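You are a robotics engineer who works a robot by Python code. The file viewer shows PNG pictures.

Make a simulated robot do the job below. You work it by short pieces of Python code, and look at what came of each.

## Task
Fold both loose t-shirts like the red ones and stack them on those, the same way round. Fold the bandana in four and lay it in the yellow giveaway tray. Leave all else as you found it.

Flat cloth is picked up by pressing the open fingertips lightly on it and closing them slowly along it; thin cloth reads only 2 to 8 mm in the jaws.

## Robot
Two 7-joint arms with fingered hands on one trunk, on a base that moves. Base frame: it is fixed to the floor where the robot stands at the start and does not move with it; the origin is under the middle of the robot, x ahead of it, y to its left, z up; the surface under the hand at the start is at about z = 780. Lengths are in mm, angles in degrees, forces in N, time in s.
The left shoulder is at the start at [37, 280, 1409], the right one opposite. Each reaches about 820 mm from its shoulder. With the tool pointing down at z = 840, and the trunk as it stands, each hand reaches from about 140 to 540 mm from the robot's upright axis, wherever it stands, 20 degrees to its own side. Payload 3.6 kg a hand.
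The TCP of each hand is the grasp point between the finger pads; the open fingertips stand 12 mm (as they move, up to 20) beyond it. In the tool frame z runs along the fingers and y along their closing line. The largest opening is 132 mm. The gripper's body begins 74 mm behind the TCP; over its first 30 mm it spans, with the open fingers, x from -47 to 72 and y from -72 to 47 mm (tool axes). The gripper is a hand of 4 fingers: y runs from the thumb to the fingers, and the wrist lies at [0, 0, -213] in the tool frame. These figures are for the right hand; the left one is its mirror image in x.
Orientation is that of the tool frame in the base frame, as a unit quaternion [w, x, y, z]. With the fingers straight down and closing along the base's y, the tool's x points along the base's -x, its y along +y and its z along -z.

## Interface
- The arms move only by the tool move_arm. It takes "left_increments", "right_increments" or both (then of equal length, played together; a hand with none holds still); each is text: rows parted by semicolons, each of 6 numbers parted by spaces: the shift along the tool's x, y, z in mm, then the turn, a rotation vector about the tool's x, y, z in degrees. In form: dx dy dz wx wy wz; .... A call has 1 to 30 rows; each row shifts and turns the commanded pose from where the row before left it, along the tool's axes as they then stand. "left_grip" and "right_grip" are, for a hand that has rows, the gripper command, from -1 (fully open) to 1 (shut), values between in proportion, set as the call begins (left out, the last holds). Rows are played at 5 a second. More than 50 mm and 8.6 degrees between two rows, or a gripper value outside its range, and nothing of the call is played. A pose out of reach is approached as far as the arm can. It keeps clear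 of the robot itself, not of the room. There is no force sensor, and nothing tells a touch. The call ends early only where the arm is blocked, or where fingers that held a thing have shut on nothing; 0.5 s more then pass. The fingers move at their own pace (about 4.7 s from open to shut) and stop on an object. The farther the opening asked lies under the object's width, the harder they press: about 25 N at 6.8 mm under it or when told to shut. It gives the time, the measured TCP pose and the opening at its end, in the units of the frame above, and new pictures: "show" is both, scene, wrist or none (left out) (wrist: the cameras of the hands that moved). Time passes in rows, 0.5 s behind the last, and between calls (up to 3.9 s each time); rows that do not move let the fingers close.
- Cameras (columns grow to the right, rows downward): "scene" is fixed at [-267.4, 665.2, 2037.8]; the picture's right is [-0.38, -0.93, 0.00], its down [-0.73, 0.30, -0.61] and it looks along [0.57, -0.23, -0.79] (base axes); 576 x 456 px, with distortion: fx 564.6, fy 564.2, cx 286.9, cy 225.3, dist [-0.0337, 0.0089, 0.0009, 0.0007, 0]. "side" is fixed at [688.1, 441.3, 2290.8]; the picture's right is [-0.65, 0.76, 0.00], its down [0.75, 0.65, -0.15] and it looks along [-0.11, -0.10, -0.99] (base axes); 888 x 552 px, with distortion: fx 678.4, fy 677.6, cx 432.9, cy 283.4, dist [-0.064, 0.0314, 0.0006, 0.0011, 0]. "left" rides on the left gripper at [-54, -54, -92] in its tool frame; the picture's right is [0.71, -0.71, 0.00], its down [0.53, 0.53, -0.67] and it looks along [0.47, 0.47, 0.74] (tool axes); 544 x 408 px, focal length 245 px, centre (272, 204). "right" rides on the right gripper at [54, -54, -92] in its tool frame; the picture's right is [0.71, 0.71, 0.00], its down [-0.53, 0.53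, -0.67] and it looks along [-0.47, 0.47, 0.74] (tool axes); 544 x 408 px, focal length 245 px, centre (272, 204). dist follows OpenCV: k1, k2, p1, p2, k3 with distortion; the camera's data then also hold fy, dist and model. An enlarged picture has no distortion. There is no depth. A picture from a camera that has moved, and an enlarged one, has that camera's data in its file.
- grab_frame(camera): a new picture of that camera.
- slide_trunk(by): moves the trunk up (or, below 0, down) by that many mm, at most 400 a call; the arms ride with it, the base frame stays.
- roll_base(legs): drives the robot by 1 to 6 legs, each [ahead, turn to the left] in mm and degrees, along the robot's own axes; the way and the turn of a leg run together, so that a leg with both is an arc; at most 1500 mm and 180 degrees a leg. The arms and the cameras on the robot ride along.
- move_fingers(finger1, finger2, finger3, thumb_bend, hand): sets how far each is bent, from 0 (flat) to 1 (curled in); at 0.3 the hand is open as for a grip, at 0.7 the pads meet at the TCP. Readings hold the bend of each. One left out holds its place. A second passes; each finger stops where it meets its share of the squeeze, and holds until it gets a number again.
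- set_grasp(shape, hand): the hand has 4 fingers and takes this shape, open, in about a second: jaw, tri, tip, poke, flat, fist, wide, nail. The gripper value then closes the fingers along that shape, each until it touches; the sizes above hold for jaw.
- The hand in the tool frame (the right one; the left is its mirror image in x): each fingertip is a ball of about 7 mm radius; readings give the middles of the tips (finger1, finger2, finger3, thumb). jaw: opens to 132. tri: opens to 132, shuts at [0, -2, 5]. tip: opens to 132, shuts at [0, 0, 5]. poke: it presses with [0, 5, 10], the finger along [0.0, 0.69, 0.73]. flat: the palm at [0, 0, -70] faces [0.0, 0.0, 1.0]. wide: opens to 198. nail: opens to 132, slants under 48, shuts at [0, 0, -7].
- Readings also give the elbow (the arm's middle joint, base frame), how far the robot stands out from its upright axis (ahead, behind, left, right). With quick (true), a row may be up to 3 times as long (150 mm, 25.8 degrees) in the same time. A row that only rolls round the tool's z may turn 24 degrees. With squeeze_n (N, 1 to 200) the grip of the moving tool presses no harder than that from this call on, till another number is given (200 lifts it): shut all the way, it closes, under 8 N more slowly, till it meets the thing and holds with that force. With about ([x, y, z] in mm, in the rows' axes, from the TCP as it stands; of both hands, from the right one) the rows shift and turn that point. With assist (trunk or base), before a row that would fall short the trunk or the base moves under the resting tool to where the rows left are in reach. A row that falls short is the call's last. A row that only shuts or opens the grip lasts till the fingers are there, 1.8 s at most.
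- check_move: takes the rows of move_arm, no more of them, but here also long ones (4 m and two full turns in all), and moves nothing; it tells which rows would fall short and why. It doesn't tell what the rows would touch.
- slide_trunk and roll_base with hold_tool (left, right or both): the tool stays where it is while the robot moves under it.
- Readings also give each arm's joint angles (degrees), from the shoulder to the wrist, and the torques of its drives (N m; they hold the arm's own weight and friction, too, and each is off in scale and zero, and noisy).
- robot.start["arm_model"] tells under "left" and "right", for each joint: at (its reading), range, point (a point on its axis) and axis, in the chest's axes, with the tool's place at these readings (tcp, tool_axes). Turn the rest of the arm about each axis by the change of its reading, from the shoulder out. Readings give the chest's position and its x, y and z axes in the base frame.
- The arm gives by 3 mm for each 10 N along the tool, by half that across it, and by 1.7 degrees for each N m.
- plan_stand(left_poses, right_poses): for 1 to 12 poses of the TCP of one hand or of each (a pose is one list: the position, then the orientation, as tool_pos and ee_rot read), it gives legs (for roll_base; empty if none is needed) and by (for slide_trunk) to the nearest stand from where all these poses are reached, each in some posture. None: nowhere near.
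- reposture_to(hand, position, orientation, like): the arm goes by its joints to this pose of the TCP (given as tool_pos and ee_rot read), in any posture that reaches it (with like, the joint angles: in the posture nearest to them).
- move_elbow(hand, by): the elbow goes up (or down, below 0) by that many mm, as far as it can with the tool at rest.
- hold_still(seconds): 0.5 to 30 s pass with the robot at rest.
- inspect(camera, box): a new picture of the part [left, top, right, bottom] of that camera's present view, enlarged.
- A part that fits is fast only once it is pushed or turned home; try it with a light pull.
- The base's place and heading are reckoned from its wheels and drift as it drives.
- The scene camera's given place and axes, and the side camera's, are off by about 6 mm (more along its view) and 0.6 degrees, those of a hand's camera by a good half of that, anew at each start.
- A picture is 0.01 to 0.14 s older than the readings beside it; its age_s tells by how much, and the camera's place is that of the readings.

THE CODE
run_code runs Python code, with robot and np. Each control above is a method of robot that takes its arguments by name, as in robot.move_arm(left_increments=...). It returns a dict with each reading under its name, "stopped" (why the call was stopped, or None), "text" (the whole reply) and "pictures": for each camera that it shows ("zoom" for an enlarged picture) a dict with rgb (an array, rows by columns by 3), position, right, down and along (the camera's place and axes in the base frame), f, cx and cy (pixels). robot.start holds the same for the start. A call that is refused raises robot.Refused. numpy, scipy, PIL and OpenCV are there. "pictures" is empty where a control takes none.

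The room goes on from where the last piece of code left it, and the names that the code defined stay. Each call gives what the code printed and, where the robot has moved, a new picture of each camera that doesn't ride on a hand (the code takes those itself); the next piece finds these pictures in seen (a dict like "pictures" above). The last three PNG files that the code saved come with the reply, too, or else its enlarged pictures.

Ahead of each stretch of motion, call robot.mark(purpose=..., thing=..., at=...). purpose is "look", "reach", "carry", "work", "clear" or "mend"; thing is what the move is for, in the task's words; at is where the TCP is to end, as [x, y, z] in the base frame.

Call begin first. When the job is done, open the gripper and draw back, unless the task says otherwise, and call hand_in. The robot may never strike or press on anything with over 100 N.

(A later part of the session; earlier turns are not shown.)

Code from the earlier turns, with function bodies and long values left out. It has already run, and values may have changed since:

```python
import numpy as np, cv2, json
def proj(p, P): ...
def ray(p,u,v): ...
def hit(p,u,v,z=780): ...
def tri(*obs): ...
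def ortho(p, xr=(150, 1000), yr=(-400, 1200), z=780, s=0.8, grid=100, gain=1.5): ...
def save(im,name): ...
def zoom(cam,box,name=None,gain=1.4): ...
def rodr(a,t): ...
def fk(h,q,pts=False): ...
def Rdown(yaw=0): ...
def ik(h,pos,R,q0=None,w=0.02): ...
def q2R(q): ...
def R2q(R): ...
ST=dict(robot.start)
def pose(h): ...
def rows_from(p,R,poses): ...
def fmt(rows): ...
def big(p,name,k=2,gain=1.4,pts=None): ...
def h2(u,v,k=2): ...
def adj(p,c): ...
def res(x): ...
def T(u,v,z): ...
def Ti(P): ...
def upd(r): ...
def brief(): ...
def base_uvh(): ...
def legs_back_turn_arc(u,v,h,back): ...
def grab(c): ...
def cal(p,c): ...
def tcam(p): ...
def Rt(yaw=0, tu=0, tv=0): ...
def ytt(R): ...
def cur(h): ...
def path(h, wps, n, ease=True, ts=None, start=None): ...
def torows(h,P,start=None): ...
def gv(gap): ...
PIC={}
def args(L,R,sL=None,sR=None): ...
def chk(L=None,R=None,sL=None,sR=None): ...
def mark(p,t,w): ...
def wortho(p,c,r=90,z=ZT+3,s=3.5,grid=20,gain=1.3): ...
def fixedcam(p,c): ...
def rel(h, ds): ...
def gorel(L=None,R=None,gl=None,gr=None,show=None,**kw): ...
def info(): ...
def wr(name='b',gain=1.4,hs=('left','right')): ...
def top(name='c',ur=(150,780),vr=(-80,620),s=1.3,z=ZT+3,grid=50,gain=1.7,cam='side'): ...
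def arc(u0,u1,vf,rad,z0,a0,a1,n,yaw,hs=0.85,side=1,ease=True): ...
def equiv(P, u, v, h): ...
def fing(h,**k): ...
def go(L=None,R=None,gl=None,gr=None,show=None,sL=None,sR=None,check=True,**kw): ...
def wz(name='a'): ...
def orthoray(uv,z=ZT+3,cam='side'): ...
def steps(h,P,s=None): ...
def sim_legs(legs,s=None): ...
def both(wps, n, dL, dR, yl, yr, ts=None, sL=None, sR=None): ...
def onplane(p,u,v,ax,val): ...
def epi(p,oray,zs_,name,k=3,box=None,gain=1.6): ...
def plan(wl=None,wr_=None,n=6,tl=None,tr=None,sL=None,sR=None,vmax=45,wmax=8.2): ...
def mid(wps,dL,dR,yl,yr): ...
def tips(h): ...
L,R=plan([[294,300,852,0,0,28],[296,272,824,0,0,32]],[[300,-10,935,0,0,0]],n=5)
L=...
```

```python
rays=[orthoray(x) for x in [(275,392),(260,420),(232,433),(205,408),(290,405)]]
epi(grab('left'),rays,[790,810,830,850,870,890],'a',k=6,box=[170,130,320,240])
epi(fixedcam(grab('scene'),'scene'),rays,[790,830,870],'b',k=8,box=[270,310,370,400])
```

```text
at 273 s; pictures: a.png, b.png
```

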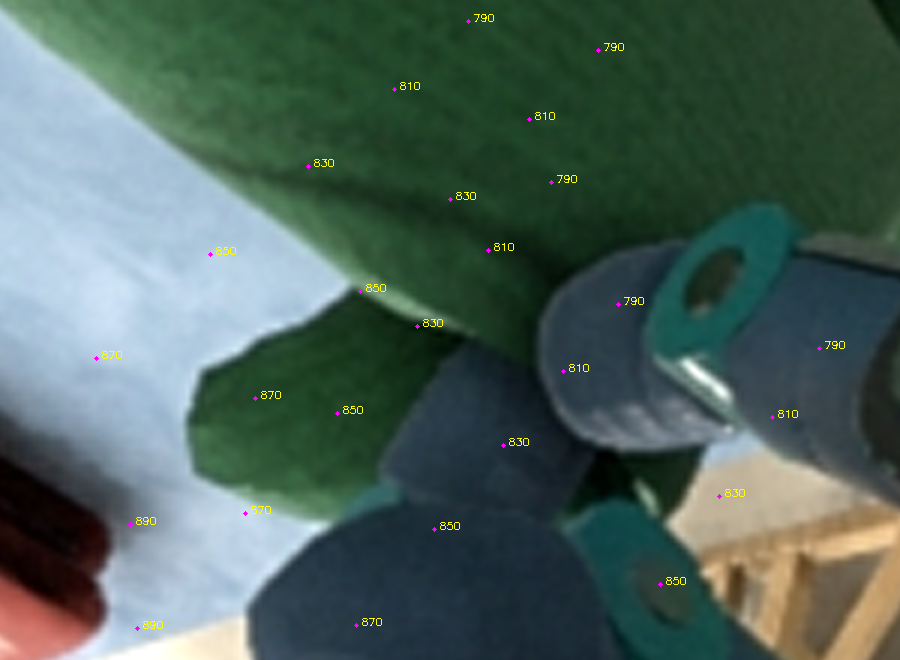

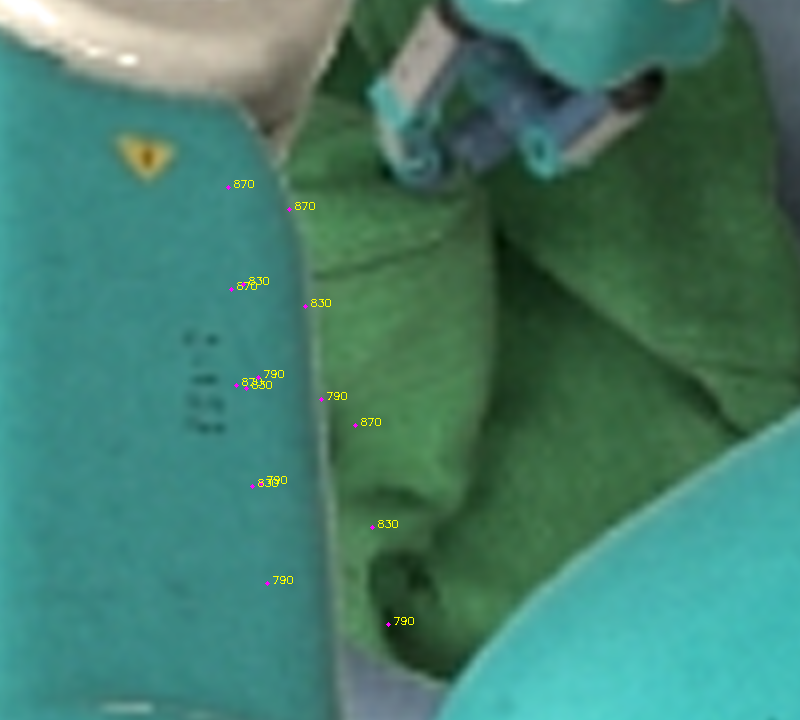

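```python
import linecache
out=[]
for i in range(1,88):
    ls=linecache.getlines('code%d'%i)
    t=''.join(ls)
    if 'mark(' in t and 'def mark' not in t:
        keep=[l for l in ls if any(k in l for k in('mark(','path(','plan(','both(','fing(','roll_base','slide_trunk','gorel(','mid(','sL=[','sR=[','wps','set_grasp','reposture','legs'))]
        out.append('#%d\n'%i+''.join(l[:230] if l.endswith('\n') and len(l)<230 else l[:230]+'\n' for l in keep))
s='\n'.join(out); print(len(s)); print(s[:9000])
```

```text
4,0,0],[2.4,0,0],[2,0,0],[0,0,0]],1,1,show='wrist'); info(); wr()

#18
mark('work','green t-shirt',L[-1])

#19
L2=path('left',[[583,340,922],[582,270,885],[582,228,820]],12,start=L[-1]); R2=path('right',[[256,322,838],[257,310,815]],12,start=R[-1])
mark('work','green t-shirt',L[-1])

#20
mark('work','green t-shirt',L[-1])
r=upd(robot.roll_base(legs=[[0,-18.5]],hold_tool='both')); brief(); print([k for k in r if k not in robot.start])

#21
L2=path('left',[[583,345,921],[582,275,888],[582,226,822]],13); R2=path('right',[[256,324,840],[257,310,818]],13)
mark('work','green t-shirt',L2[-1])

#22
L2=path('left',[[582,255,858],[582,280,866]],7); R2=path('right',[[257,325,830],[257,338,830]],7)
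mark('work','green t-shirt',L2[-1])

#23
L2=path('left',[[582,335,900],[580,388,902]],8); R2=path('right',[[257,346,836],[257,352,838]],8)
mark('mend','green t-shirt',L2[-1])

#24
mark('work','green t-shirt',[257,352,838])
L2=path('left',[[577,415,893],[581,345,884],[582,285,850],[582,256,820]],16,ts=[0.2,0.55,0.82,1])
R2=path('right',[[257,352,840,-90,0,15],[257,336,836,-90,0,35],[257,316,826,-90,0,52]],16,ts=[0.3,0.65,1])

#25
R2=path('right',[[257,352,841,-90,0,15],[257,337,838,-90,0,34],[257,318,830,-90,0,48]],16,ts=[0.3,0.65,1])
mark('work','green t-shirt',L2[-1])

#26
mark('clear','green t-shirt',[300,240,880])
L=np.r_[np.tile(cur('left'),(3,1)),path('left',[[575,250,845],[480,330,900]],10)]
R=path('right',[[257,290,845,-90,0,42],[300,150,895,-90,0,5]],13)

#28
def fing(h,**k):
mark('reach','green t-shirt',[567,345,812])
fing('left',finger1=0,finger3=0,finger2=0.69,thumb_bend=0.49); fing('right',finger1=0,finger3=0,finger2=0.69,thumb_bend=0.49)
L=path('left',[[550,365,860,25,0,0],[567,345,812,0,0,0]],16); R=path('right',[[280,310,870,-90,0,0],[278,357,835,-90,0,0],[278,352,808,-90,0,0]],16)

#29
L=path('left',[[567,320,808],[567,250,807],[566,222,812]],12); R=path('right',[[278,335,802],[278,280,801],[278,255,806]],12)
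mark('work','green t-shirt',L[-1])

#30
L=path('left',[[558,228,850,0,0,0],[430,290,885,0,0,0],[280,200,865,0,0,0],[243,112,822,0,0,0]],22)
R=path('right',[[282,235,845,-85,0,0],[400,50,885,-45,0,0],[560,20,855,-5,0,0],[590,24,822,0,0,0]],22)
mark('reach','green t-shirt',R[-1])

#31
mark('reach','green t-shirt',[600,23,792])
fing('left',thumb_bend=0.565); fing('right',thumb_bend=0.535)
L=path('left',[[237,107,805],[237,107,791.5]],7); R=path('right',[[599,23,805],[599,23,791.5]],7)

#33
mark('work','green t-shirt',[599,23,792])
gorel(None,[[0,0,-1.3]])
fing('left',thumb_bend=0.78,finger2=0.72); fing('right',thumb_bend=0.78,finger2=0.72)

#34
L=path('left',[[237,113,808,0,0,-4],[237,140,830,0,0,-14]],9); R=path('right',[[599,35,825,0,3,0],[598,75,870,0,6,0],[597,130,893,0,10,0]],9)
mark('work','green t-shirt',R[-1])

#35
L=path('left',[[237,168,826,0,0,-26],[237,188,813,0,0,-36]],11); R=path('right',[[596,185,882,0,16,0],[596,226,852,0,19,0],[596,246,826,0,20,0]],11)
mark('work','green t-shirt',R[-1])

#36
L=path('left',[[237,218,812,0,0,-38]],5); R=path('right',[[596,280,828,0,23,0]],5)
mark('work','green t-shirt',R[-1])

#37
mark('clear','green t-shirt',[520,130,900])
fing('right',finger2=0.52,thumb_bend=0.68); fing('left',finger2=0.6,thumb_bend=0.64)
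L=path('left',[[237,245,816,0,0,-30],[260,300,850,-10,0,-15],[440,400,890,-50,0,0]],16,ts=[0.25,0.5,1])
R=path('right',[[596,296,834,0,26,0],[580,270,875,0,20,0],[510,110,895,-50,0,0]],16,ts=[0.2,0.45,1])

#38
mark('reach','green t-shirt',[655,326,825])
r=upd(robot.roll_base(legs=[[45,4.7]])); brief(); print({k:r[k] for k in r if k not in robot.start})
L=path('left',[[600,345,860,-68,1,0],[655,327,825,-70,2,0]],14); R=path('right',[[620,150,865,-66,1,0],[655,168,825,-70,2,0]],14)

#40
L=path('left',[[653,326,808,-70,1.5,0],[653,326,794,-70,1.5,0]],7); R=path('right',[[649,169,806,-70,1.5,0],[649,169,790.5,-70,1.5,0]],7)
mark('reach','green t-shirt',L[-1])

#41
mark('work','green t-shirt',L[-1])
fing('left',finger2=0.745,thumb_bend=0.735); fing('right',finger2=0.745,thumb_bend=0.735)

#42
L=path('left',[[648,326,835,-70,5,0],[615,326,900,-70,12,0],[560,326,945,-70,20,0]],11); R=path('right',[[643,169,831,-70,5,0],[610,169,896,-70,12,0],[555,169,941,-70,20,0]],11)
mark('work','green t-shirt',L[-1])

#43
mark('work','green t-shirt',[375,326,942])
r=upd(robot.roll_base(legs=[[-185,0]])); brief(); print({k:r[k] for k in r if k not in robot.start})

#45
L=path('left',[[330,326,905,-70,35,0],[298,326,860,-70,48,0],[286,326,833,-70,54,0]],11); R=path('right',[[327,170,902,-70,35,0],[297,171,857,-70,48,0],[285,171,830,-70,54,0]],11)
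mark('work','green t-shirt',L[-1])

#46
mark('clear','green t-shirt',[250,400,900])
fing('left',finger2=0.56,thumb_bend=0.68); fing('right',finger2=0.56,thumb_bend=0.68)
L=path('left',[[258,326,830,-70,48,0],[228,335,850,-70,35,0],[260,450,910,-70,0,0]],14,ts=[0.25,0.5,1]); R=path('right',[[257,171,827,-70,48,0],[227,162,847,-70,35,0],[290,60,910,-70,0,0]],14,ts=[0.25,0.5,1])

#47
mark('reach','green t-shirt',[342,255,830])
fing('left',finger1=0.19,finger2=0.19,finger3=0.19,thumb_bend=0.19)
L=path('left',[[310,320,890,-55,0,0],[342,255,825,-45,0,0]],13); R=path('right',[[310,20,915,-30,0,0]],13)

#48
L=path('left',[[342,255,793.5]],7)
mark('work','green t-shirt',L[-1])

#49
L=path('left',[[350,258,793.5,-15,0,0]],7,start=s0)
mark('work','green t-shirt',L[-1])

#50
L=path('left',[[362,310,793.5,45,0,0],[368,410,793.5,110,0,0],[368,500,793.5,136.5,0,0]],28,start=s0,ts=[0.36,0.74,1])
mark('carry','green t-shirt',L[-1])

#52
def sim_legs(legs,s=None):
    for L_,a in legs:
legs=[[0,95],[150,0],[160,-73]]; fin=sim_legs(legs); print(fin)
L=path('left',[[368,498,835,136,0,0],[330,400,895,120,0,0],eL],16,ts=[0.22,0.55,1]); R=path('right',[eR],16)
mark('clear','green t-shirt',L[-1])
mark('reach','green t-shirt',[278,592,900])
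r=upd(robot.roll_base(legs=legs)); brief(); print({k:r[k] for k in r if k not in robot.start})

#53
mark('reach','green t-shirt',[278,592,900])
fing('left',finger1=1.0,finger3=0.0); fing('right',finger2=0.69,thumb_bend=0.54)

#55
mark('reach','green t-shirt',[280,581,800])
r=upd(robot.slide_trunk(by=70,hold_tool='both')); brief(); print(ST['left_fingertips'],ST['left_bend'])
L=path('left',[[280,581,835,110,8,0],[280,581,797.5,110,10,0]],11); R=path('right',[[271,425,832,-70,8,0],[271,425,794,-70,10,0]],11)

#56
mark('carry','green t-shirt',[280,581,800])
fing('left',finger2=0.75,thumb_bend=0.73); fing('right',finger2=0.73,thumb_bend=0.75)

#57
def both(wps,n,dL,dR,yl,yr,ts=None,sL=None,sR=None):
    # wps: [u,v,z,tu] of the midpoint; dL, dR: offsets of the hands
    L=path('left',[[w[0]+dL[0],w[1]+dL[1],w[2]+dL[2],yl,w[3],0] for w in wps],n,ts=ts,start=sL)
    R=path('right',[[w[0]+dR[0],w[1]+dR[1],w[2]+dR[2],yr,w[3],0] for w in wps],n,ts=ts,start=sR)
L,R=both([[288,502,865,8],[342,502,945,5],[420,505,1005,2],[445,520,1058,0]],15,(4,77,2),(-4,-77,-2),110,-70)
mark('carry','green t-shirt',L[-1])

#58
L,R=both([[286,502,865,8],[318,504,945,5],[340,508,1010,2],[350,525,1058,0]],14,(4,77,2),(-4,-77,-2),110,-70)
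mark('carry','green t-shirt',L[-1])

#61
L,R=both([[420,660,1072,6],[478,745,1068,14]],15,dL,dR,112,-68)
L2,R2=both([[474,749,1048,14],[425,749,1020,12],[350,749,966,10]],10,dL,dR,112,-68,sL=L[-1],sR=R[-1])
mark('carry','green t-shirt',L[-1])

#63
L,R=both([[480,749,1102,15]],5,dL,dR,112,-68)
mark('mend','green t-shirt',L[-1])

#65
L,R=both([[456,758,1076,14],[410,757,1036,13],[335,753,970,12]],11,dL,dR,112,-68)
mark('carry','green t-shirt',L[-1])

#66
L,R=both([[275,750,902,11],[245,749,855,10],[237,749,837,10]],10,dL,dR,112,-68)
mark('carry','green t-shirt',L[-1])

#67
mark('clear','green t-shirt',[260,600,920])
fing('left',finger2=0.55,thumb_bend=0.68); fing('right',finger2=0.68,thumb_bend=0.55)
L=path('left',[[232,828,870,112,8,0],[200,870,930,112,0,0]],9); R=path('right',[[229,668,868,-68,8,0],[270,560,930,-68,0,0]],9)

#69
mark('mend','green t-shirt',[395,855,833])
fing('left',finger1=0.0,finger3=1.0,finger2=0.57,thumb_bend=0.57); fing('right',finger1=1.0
at 273 s; pictures: none, as the robot has not moved
```

```python
mark('mend','green t-shirt: turn the left side over to free the sleeve',[300,275,824])
r=upd(robot.slide_trunk(by=-230,hold_tool='both')); brief()
for w in ([300,272,824,0,0,30],[300,272,824,0,0,22],[305,275,824,0,0,15],[305,275,824,0,0,8]):
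    L,_=plan([w],None,n=5)
    if chk(L): break
print(w)
go(L,None,show='wrist'); print(cur('left').round(1))
top('a',ur=(150,400),vr=(230,480),s=3.5,grid=20,gain=2.0)
zoom('scene',[260,270,400,400],'b',gain=1.8); big(PIC['left'],'c',k=1.5);
```

```text
left uvz [292.6 335.6 882.5] zaxis [ 0.    0.37 -0.93] yaw 0.3 gap 84.5 q [101.6, 10.7, -81.6, 80.4, -83.7, 103.0, -1.9] elbow [ 252.  541. 1121.]
right uvz [289.8  68.9 929.1] zaxis [-0.  0. -1.] yaw -0.3 gap 41.1 q [88.8, 79.0, -74.6, 124.3, 102.4, -85.0, -24.5] elbow [ 143. -182. 1162.]
t 276.6 base uv [-100.1  335.2] h 1.3 chest [ -85.  339. 1074.] bow 3.6 stopped None
left hand would fall short: row 3, 4, 5 (row 3: the arm would meet the robot's body; short by 20.0 mm and 2.0 degrees; no clear posture reaches the last pose from here; it does with the base 100.0 mm ahead and 0.0 to the left and the trunk moved by -300.0; it does with the tool turned by [-15.0, -1.0, 0.0] degrees about the base axes; with assist the robot looks for a place from which the rows are in reach)
left hand would fall short: row 4, 5 (row 4: the arm would meet the robot's body; short by 19.0 mm and 0.0 degrees; the last pose is in reach with the trunk moved by -250.0 mm; with assist the robot looks for a place from which the rows are in reach)
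[305, 275, 824, 0, 0, 15]
[305.1 274.8 822.7  -0.   -0.2  15.1]
at 281 s; pictures: scene, side, a.png, b.png, c.png
```

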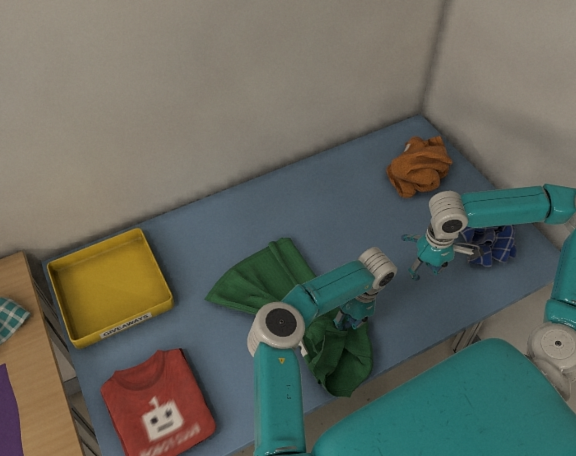

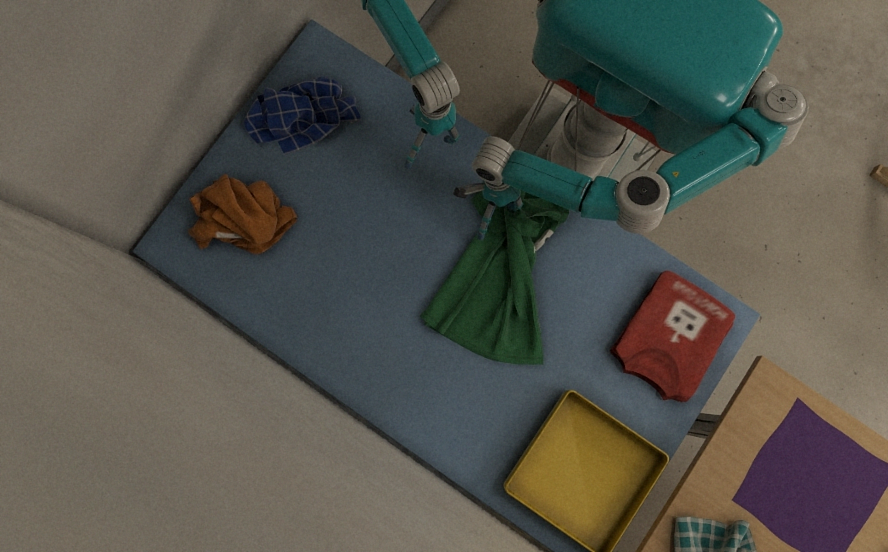

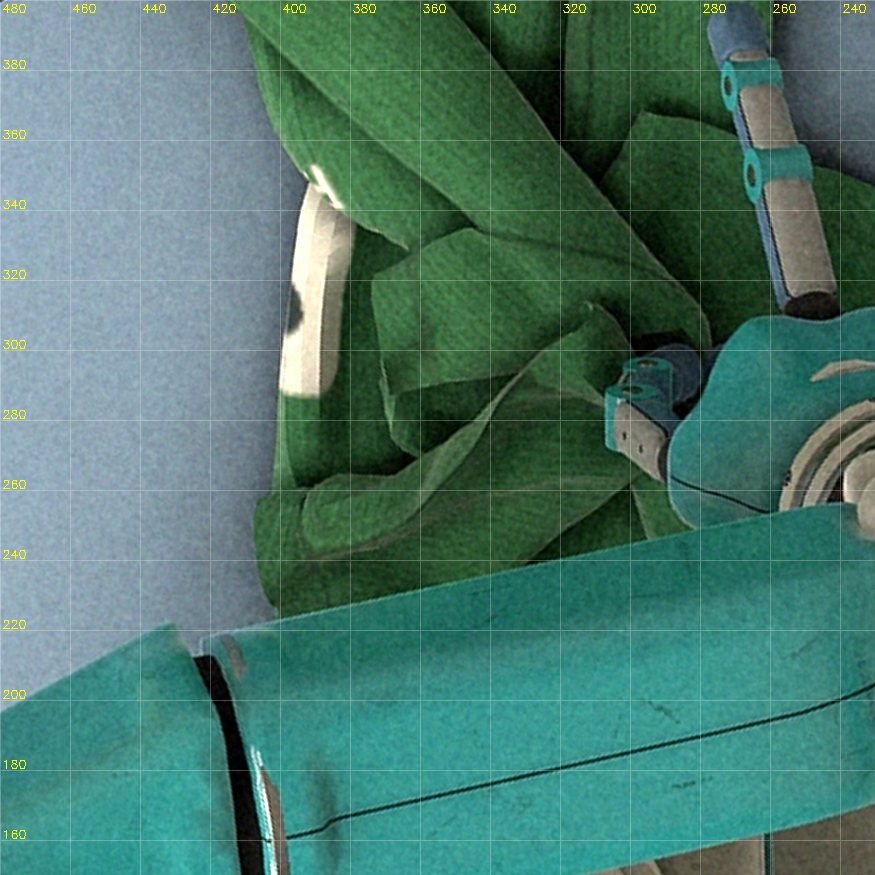

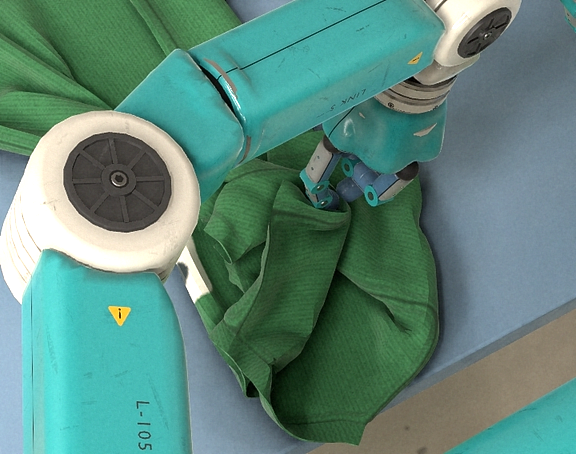

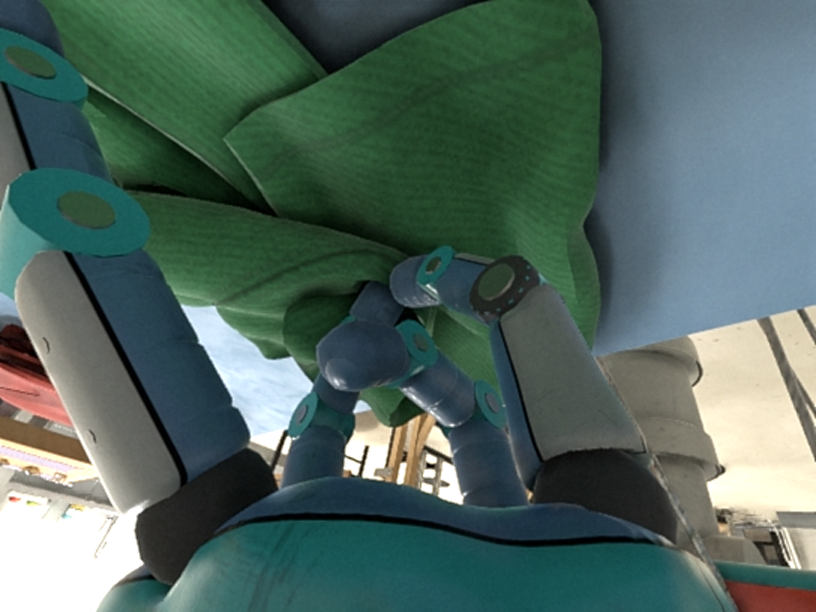

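```python
mark('mend','green t-shirt: both sleeve tips, to spread it again',[300,400,900])
fing('left',finger2=0.55,thumb_bend=0.64)
L,R=plan([[305,282,865,0,0,10],[300,400,905,0,0,0]],[[330,170,880,10,0,0]],n=8,tl=[.35,1])
R=np.r_[np.tile(cur('right'),(2,1)),path('right',[[330,170,880,10,0,0]],len(L)-2)]
go(L,R,show='wrist'); info()
top('a',ur=(120,660),vr=(120,620),s=1.7,gain=2.0)
zoom('scene',[240,270,400,410],'b',gain=1.8); wr('c')
```

```text
left [0.0, 0.56, 1.0, 0.65] [[-99.4, -0.2, -11.1], [0.2, 30.6, 4.6], [-16.6, -0.9, -38.4], [0.9, -12.8, 2.1]]
left [299.9 400.2 904.9  -0.2   0.1   0.3] gap 85.4 tips [[0.2, 30.6, 4.6], [0.9, -12.8, 2.1]] tq [9.31, 5.15, 4.29, 1.12, 0.1, -0.03, -0.03]
right [330.  170.4 879.8  10.3   0.3  -0.1] gap 41.1 tips [[-0.4, 30.2, 4.6], [0.8, -30.2, 4.6]] tq [13.34, 3.07, 6.22, -0.6, 0.18, -0.09, 0.0]
t 284.2 stopped None
at 284 s; pictures: scene, side, a.png, b.png, c.png
```

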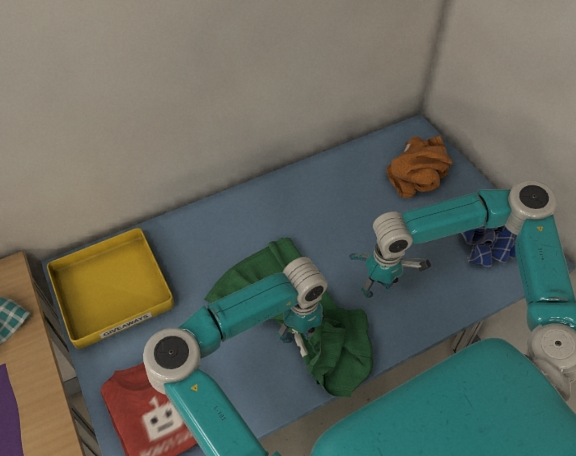

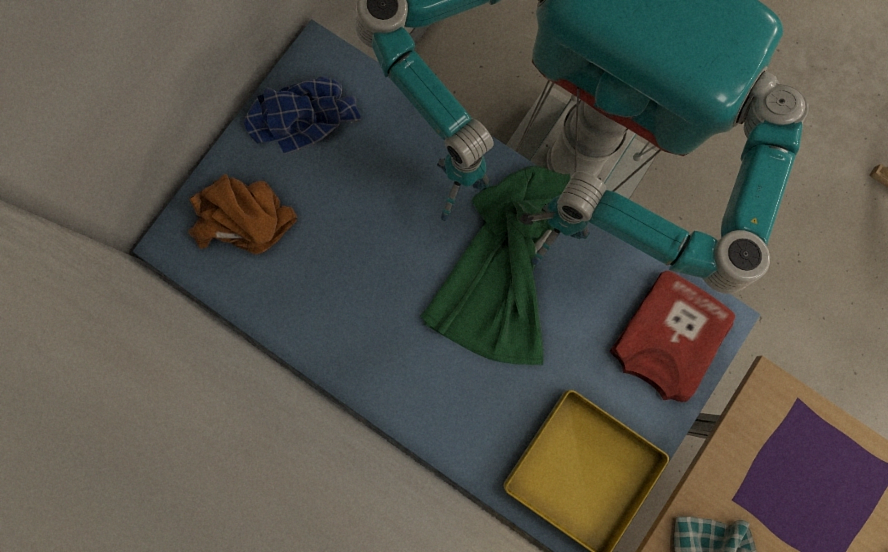

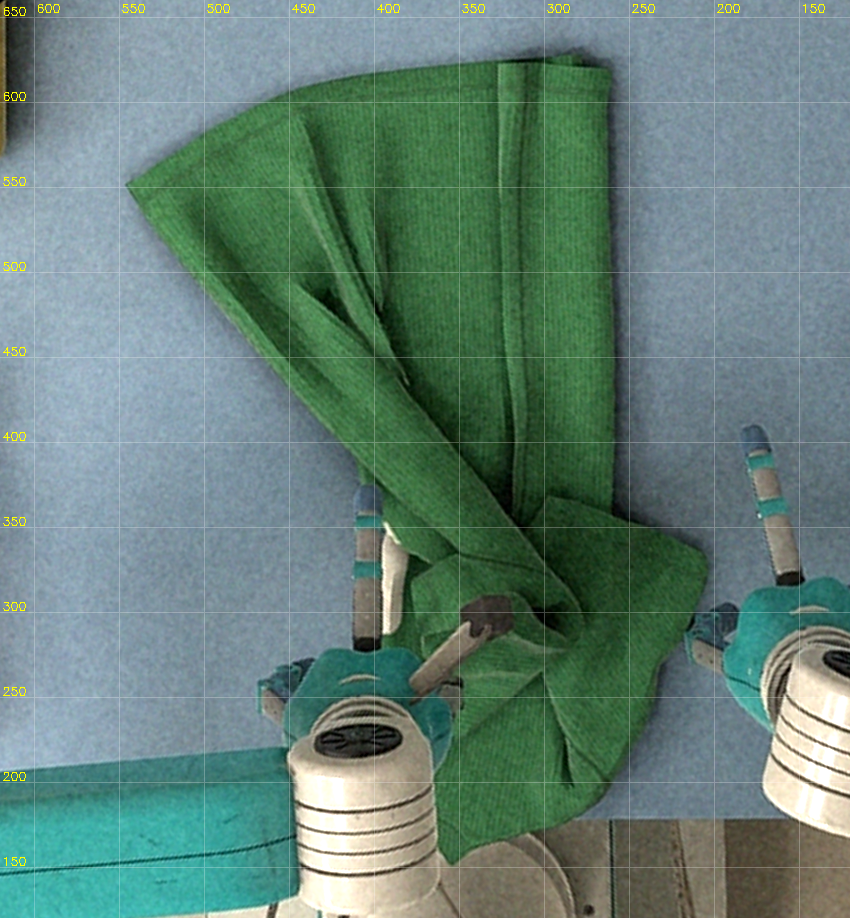

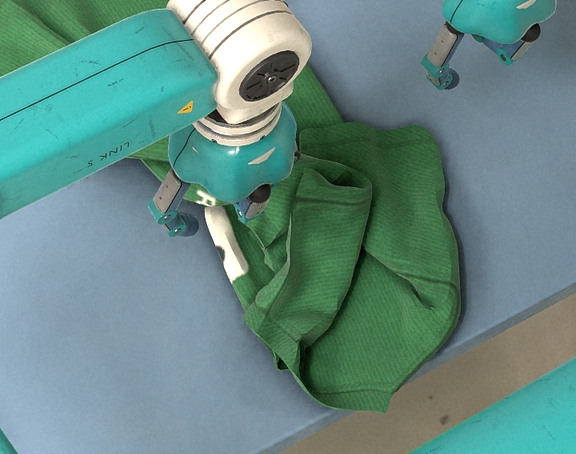

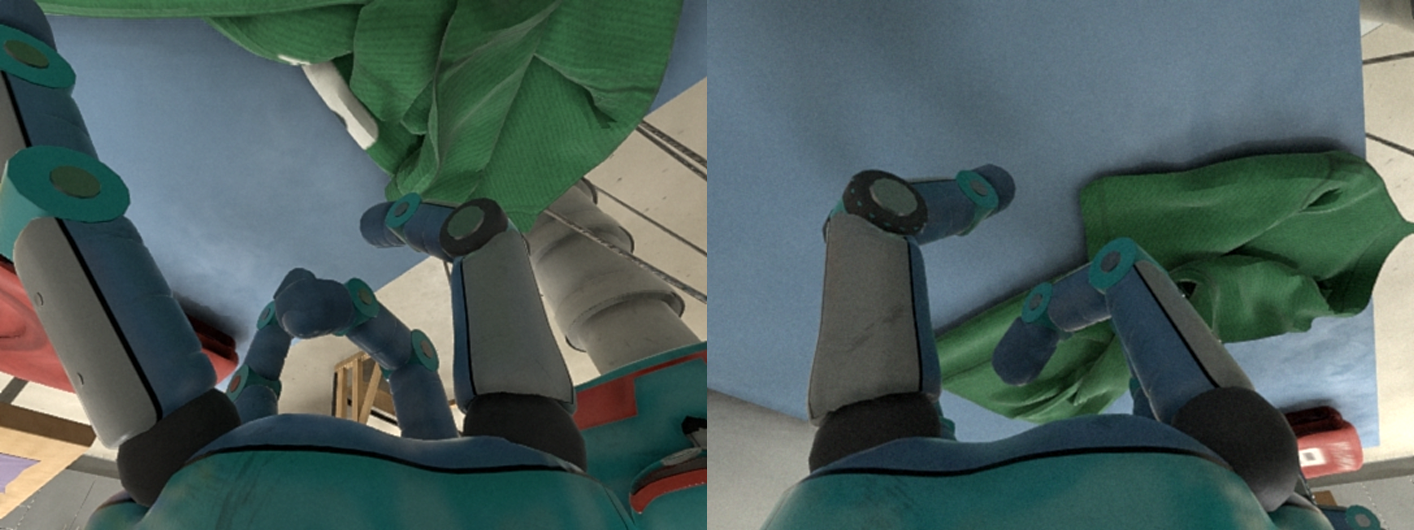

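```python
pz=zoom('left',[225,0,385,160],'a',gain=1.7)
top('b',ur=(240,370),vr=(280,420),s=6,grid=20,gain=2.2)
epi(grab('left'),[orthoray(x) for x in [(318,376),(287,372),(277,372)]],[785,795,805,815,825],'c',k=6,box=[235,20,365,150])
```

```text
at 284 s; pictures: a.png, b.png, c.png
```

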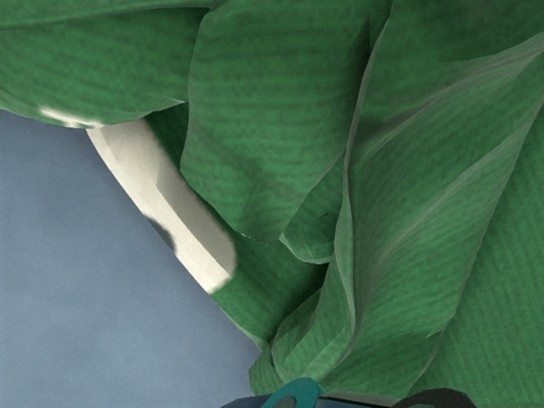

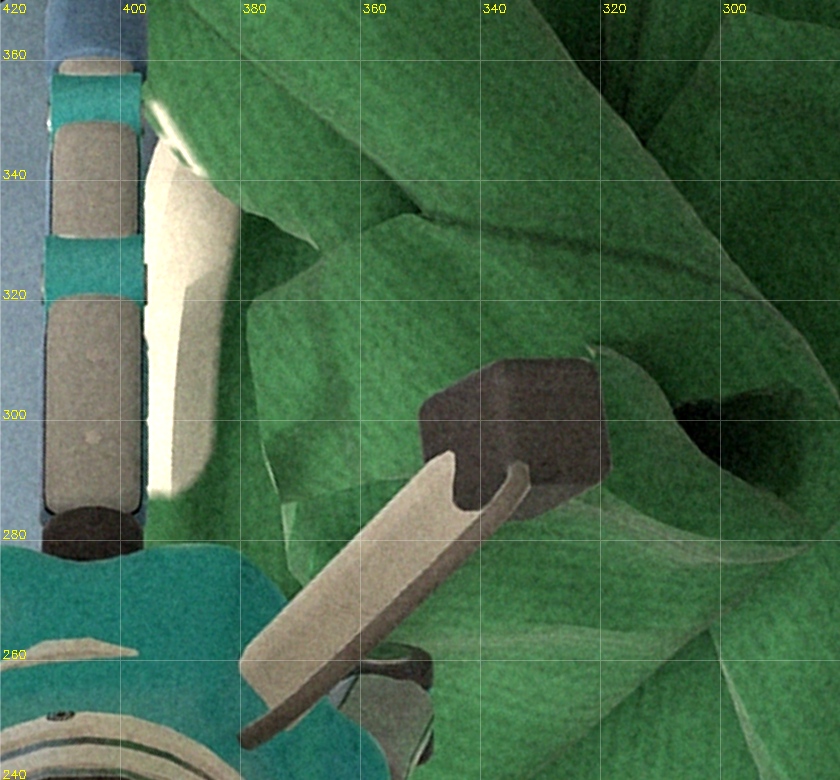

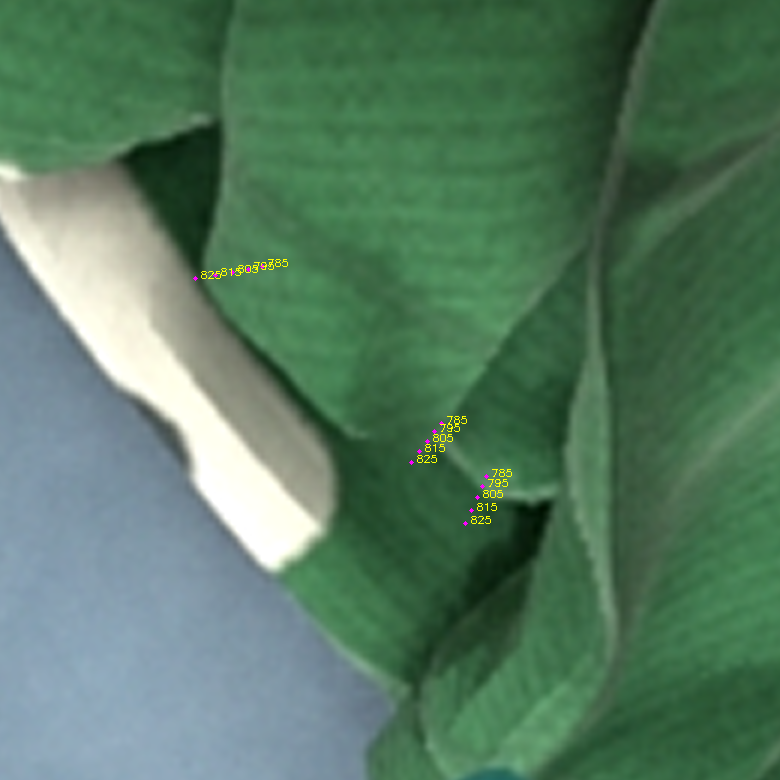

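```python
mark('mend','green t-shirt: left cuff',[311,355,807])
sL=[311,355,807,0,0,0]
L,_=plan([[308,366,850,0,0,0],[311,356,822,0,0,0],sL],None,n=6); go(L,None,show='wrist'); print(cur('left').round(1),tips('left').round(0))
a=zoom('left',[190,110,350,240])['rgb']
fing('left',finger2=0.745,thumb_bend=0.735)
b=zoom('left',[190,110,350,240])['rgb']
save(np.clip(np.hstack([a,b])*1.8,0,255).astype(np.uint8),'a')
zoom('scene',[270,290,380,380],'b',gain=1.8);
```

```text
[310.8 354.5 807.7   0.4  -0.3  -0.1] [[410. 355. 818.]
 [310. 385. 803.]
 [328. 354. 846.]
 [310. 342. 806.]]
left [0.0, 0.67, 1.0, 0.73] [[-99.4, -0.2, -11.1], [-0.1, 11.2, 6.5], [-16.6, -0.9, -38.4], [0.0, -2.5, 2.4]]
at 287 s; pictures: scene, side, a.png, b.png
```

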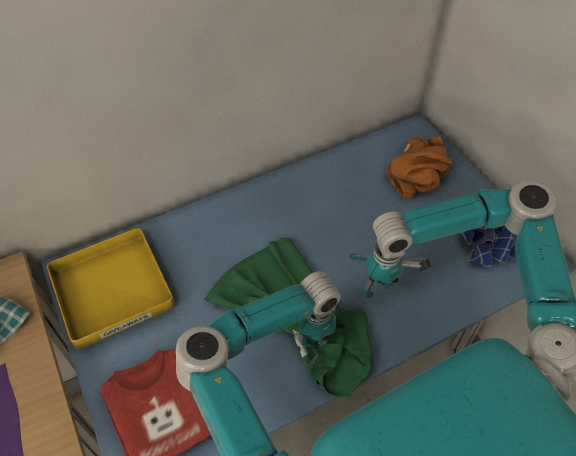

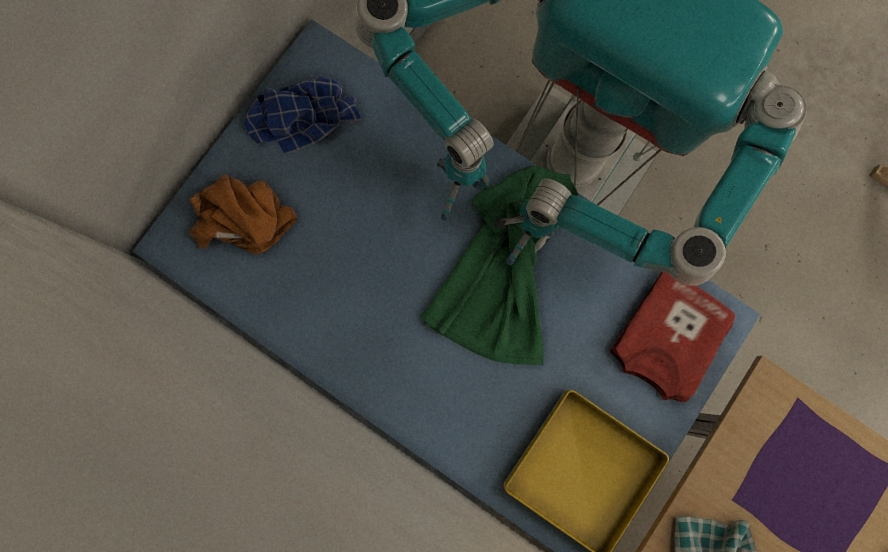

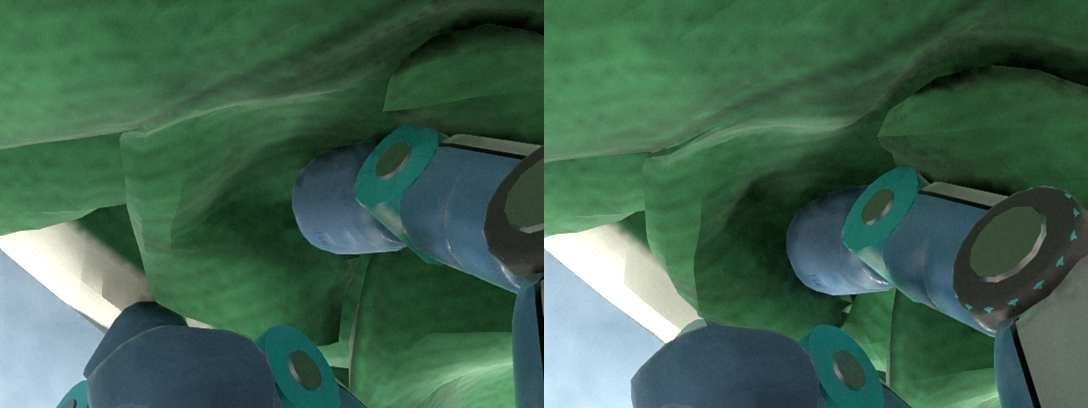

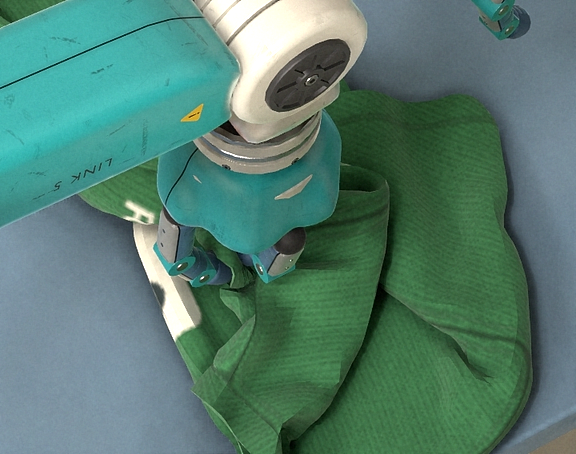

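```python
mark('mend','green t-shirt: draw the left sleeve out',[300,500,870])
fing('right',finger2=0.68,thumb_bend=0.56)
L,R=plan([[310,375,850,0,0,0],[305,440,880,0,0,0],[298,500,868,0,0,0]],[[322,215,850,5,0,0],[316,240,818,3,0,0]],n=8,sL=sL)
go(L,R,sL=sL,show='wrist'); info(); print(tips('right').round(0))
top('a',ur=(120,660),vr=(120,620),s=1.7,gain=2.0)
zoom('scene',[200,250,400,410],'b',gain=1.8); wr('c')
```

```text
right [1.0, 0.67, 0.01, 0.56] [[-17.0, 0.0, -37.5], [-0.2, 10.2, 4.7], [-98.3, -0.5, -10.5], [0.8, -30.2, 4.6]]
left [298.1 499.4 868.3   0.4  -0.1   0. ] gap 84.5 tips [[0.3, 10.1, 5.9], [0.2, -2.9, 1.6]] tq [8.05, 4.84, 4.0, 1.25, 0.09, -0.13, -0.09]
right [316.7 239.7 818.5   3.1  -0.   -0.1] gap 41.1 tips [[-1.1, 9.7, 5.0], [0.8, -30.2, 4.6]] tq [13.94, 2.47, 6.33, 0.21, 0.2, -0.17, 0.1]
t 291.0 stopped None
[[334. 241. 856.]
 [317. 249. 813.]
 [415. 245. 829.]
 [318. 210. 814.]]
at 291 s; pictures: scene, side, a.png, b.png, c.png
```

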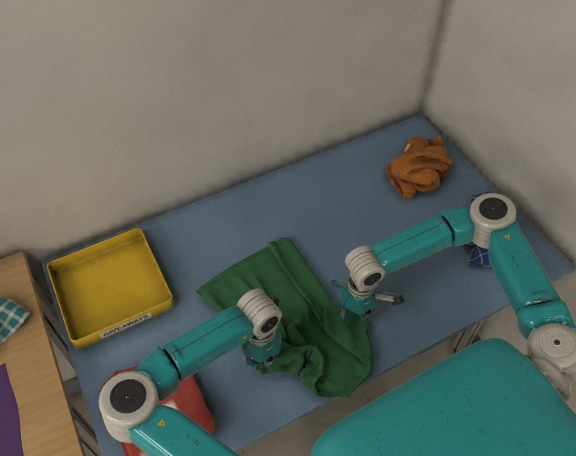

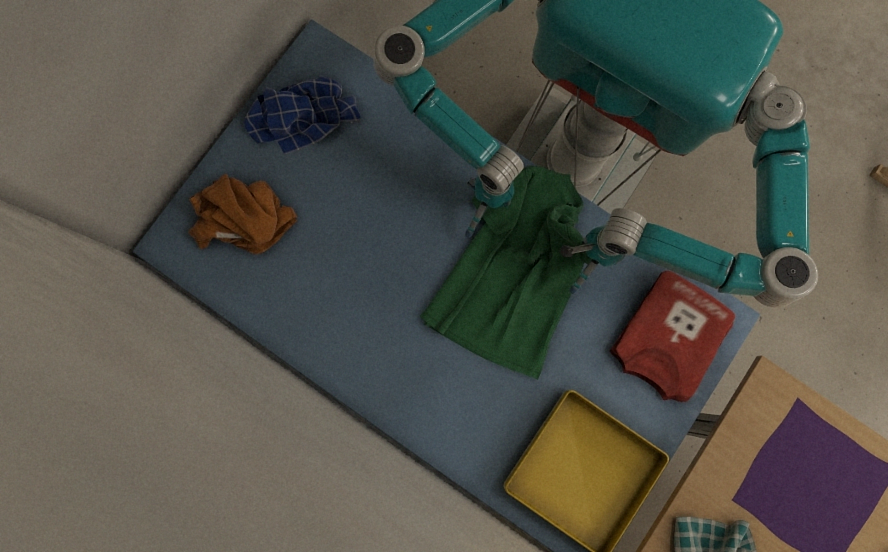

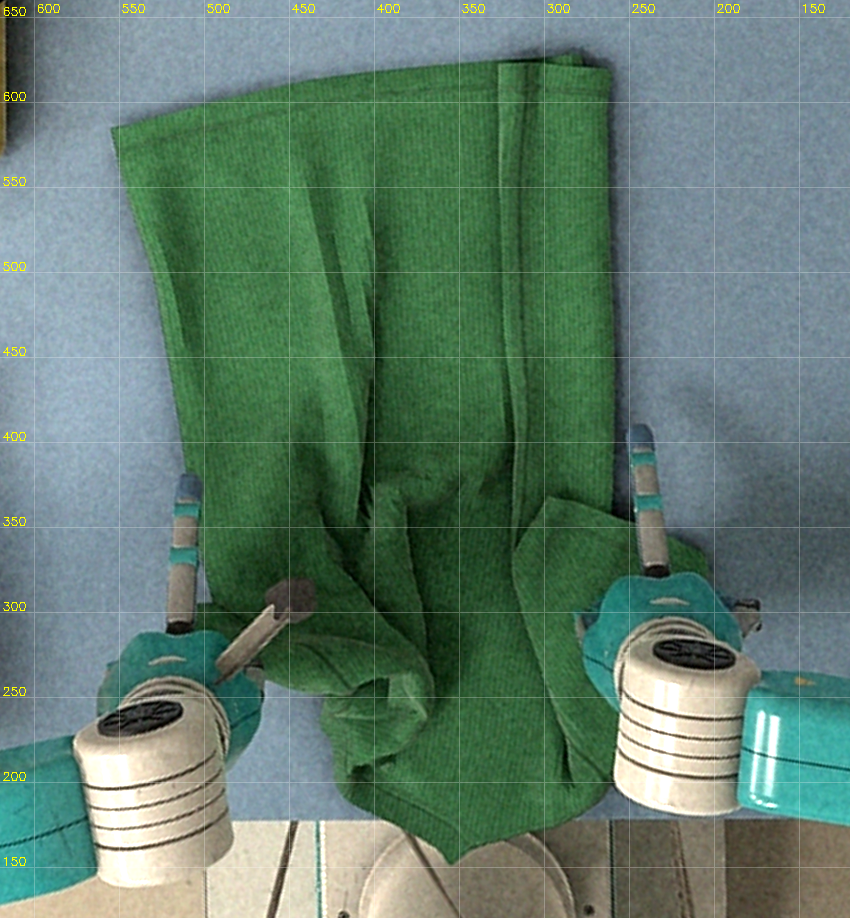

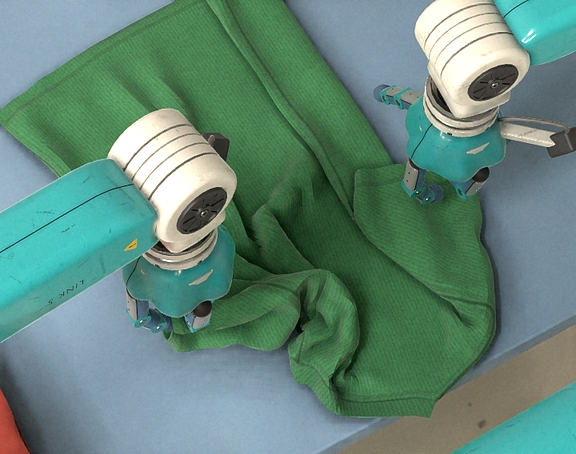

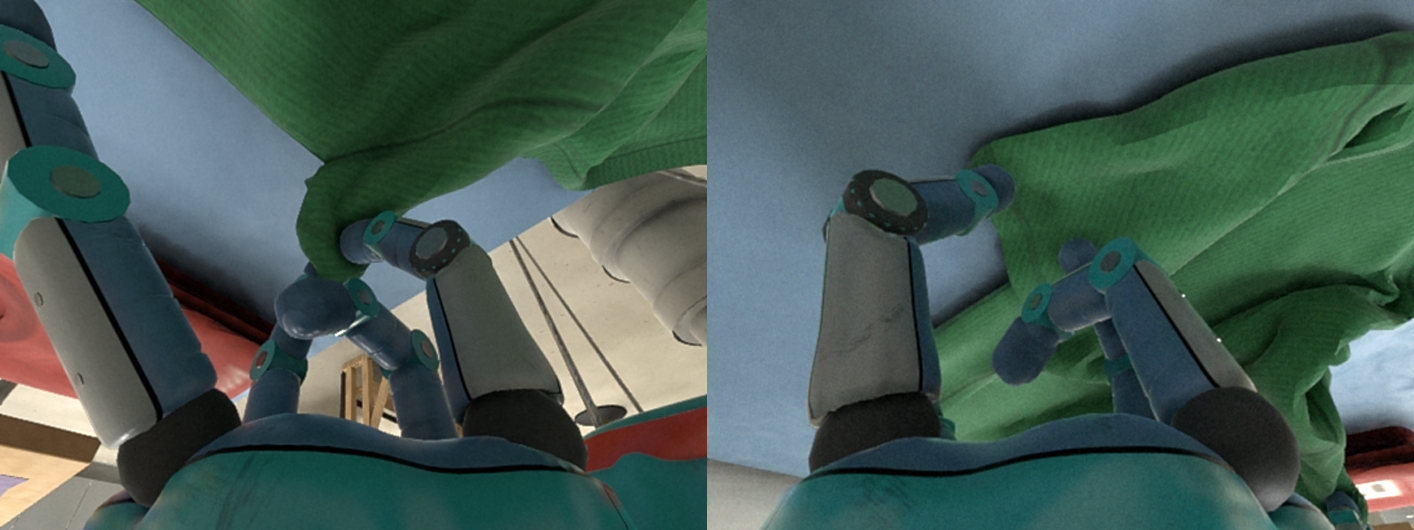

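```python
mark('mend','green t-shirt: right sleeve tip',[316,244,791])
sR=[316,244,790.8,3,0,0]
_,R=plan(None,[[316,244,803,3,0,0],sR],n=3); go(None,R); print(cur('right').round(1))
fing('right',finger2=0.735,thumb_bend=0.745); print(cur('right').round(1))
PIC['right']=grab('right'); big(PIC['right'],'c',k=1.5);
```

```text
[315.6 244.1 792.6   2.7  -0.   -0.1]
right [1.0, 0.72, 0.01, 0.7] [[-17.0, 0.0, -37.5], [0.0, 5.1, 3.1], [-98.3, -0.5, -10.5], [0.0, -7.2, 4.8]]
[315.7 244.2 792.6   2.7  -0.   -0.2]
at 293 s; pictures: scene, side, c.png
```

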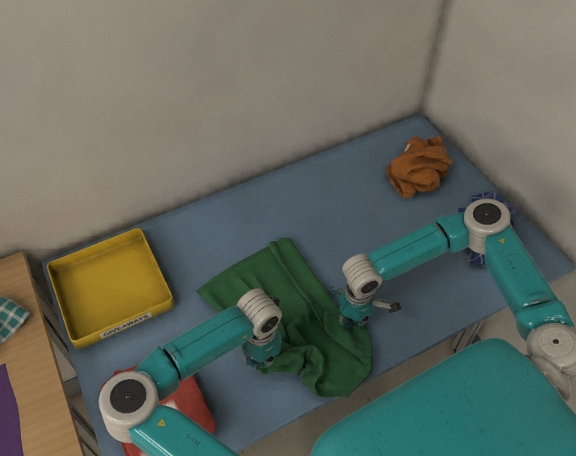

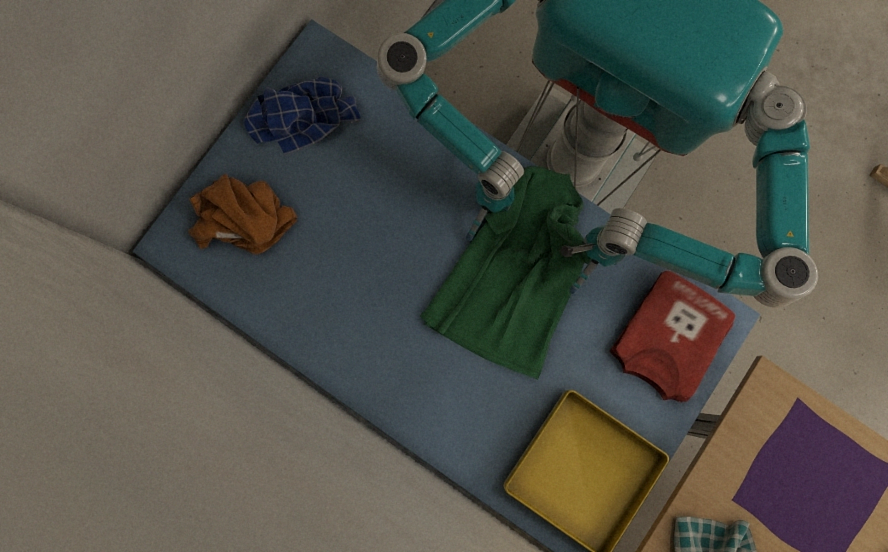

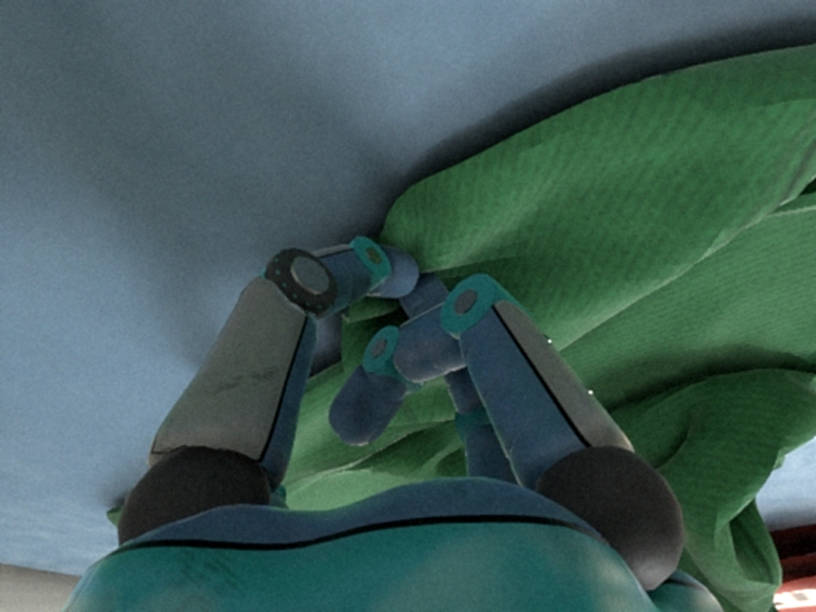

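```python
mark('mend','green t-shirt: stretch the sleeves apart',[305,225,825])
_,R=plan(None,[[312,238,808,3,0,0],[305,222,826,3,0,0]],n=3,sR=sR); go(None,R,sR=sR,show='wrist'); print(cur('right').round(1),ST['right_fingertips'])
big(PIC['right'],'c',k=1.5); zoom('scene',[310,280,400,370],'b',gain=1.8);
```

```text
[304.6 222.3 826.2   2.7  -0.   -0.1] [[-17.0, 0.0, -37.5], [-0.1, 8.6, 4.8], [-98.3, -0.5, -10.5], [-0.4, -1.9, 0.6]]
at 294 s; pictures: scene, side, c.png, b.png
```

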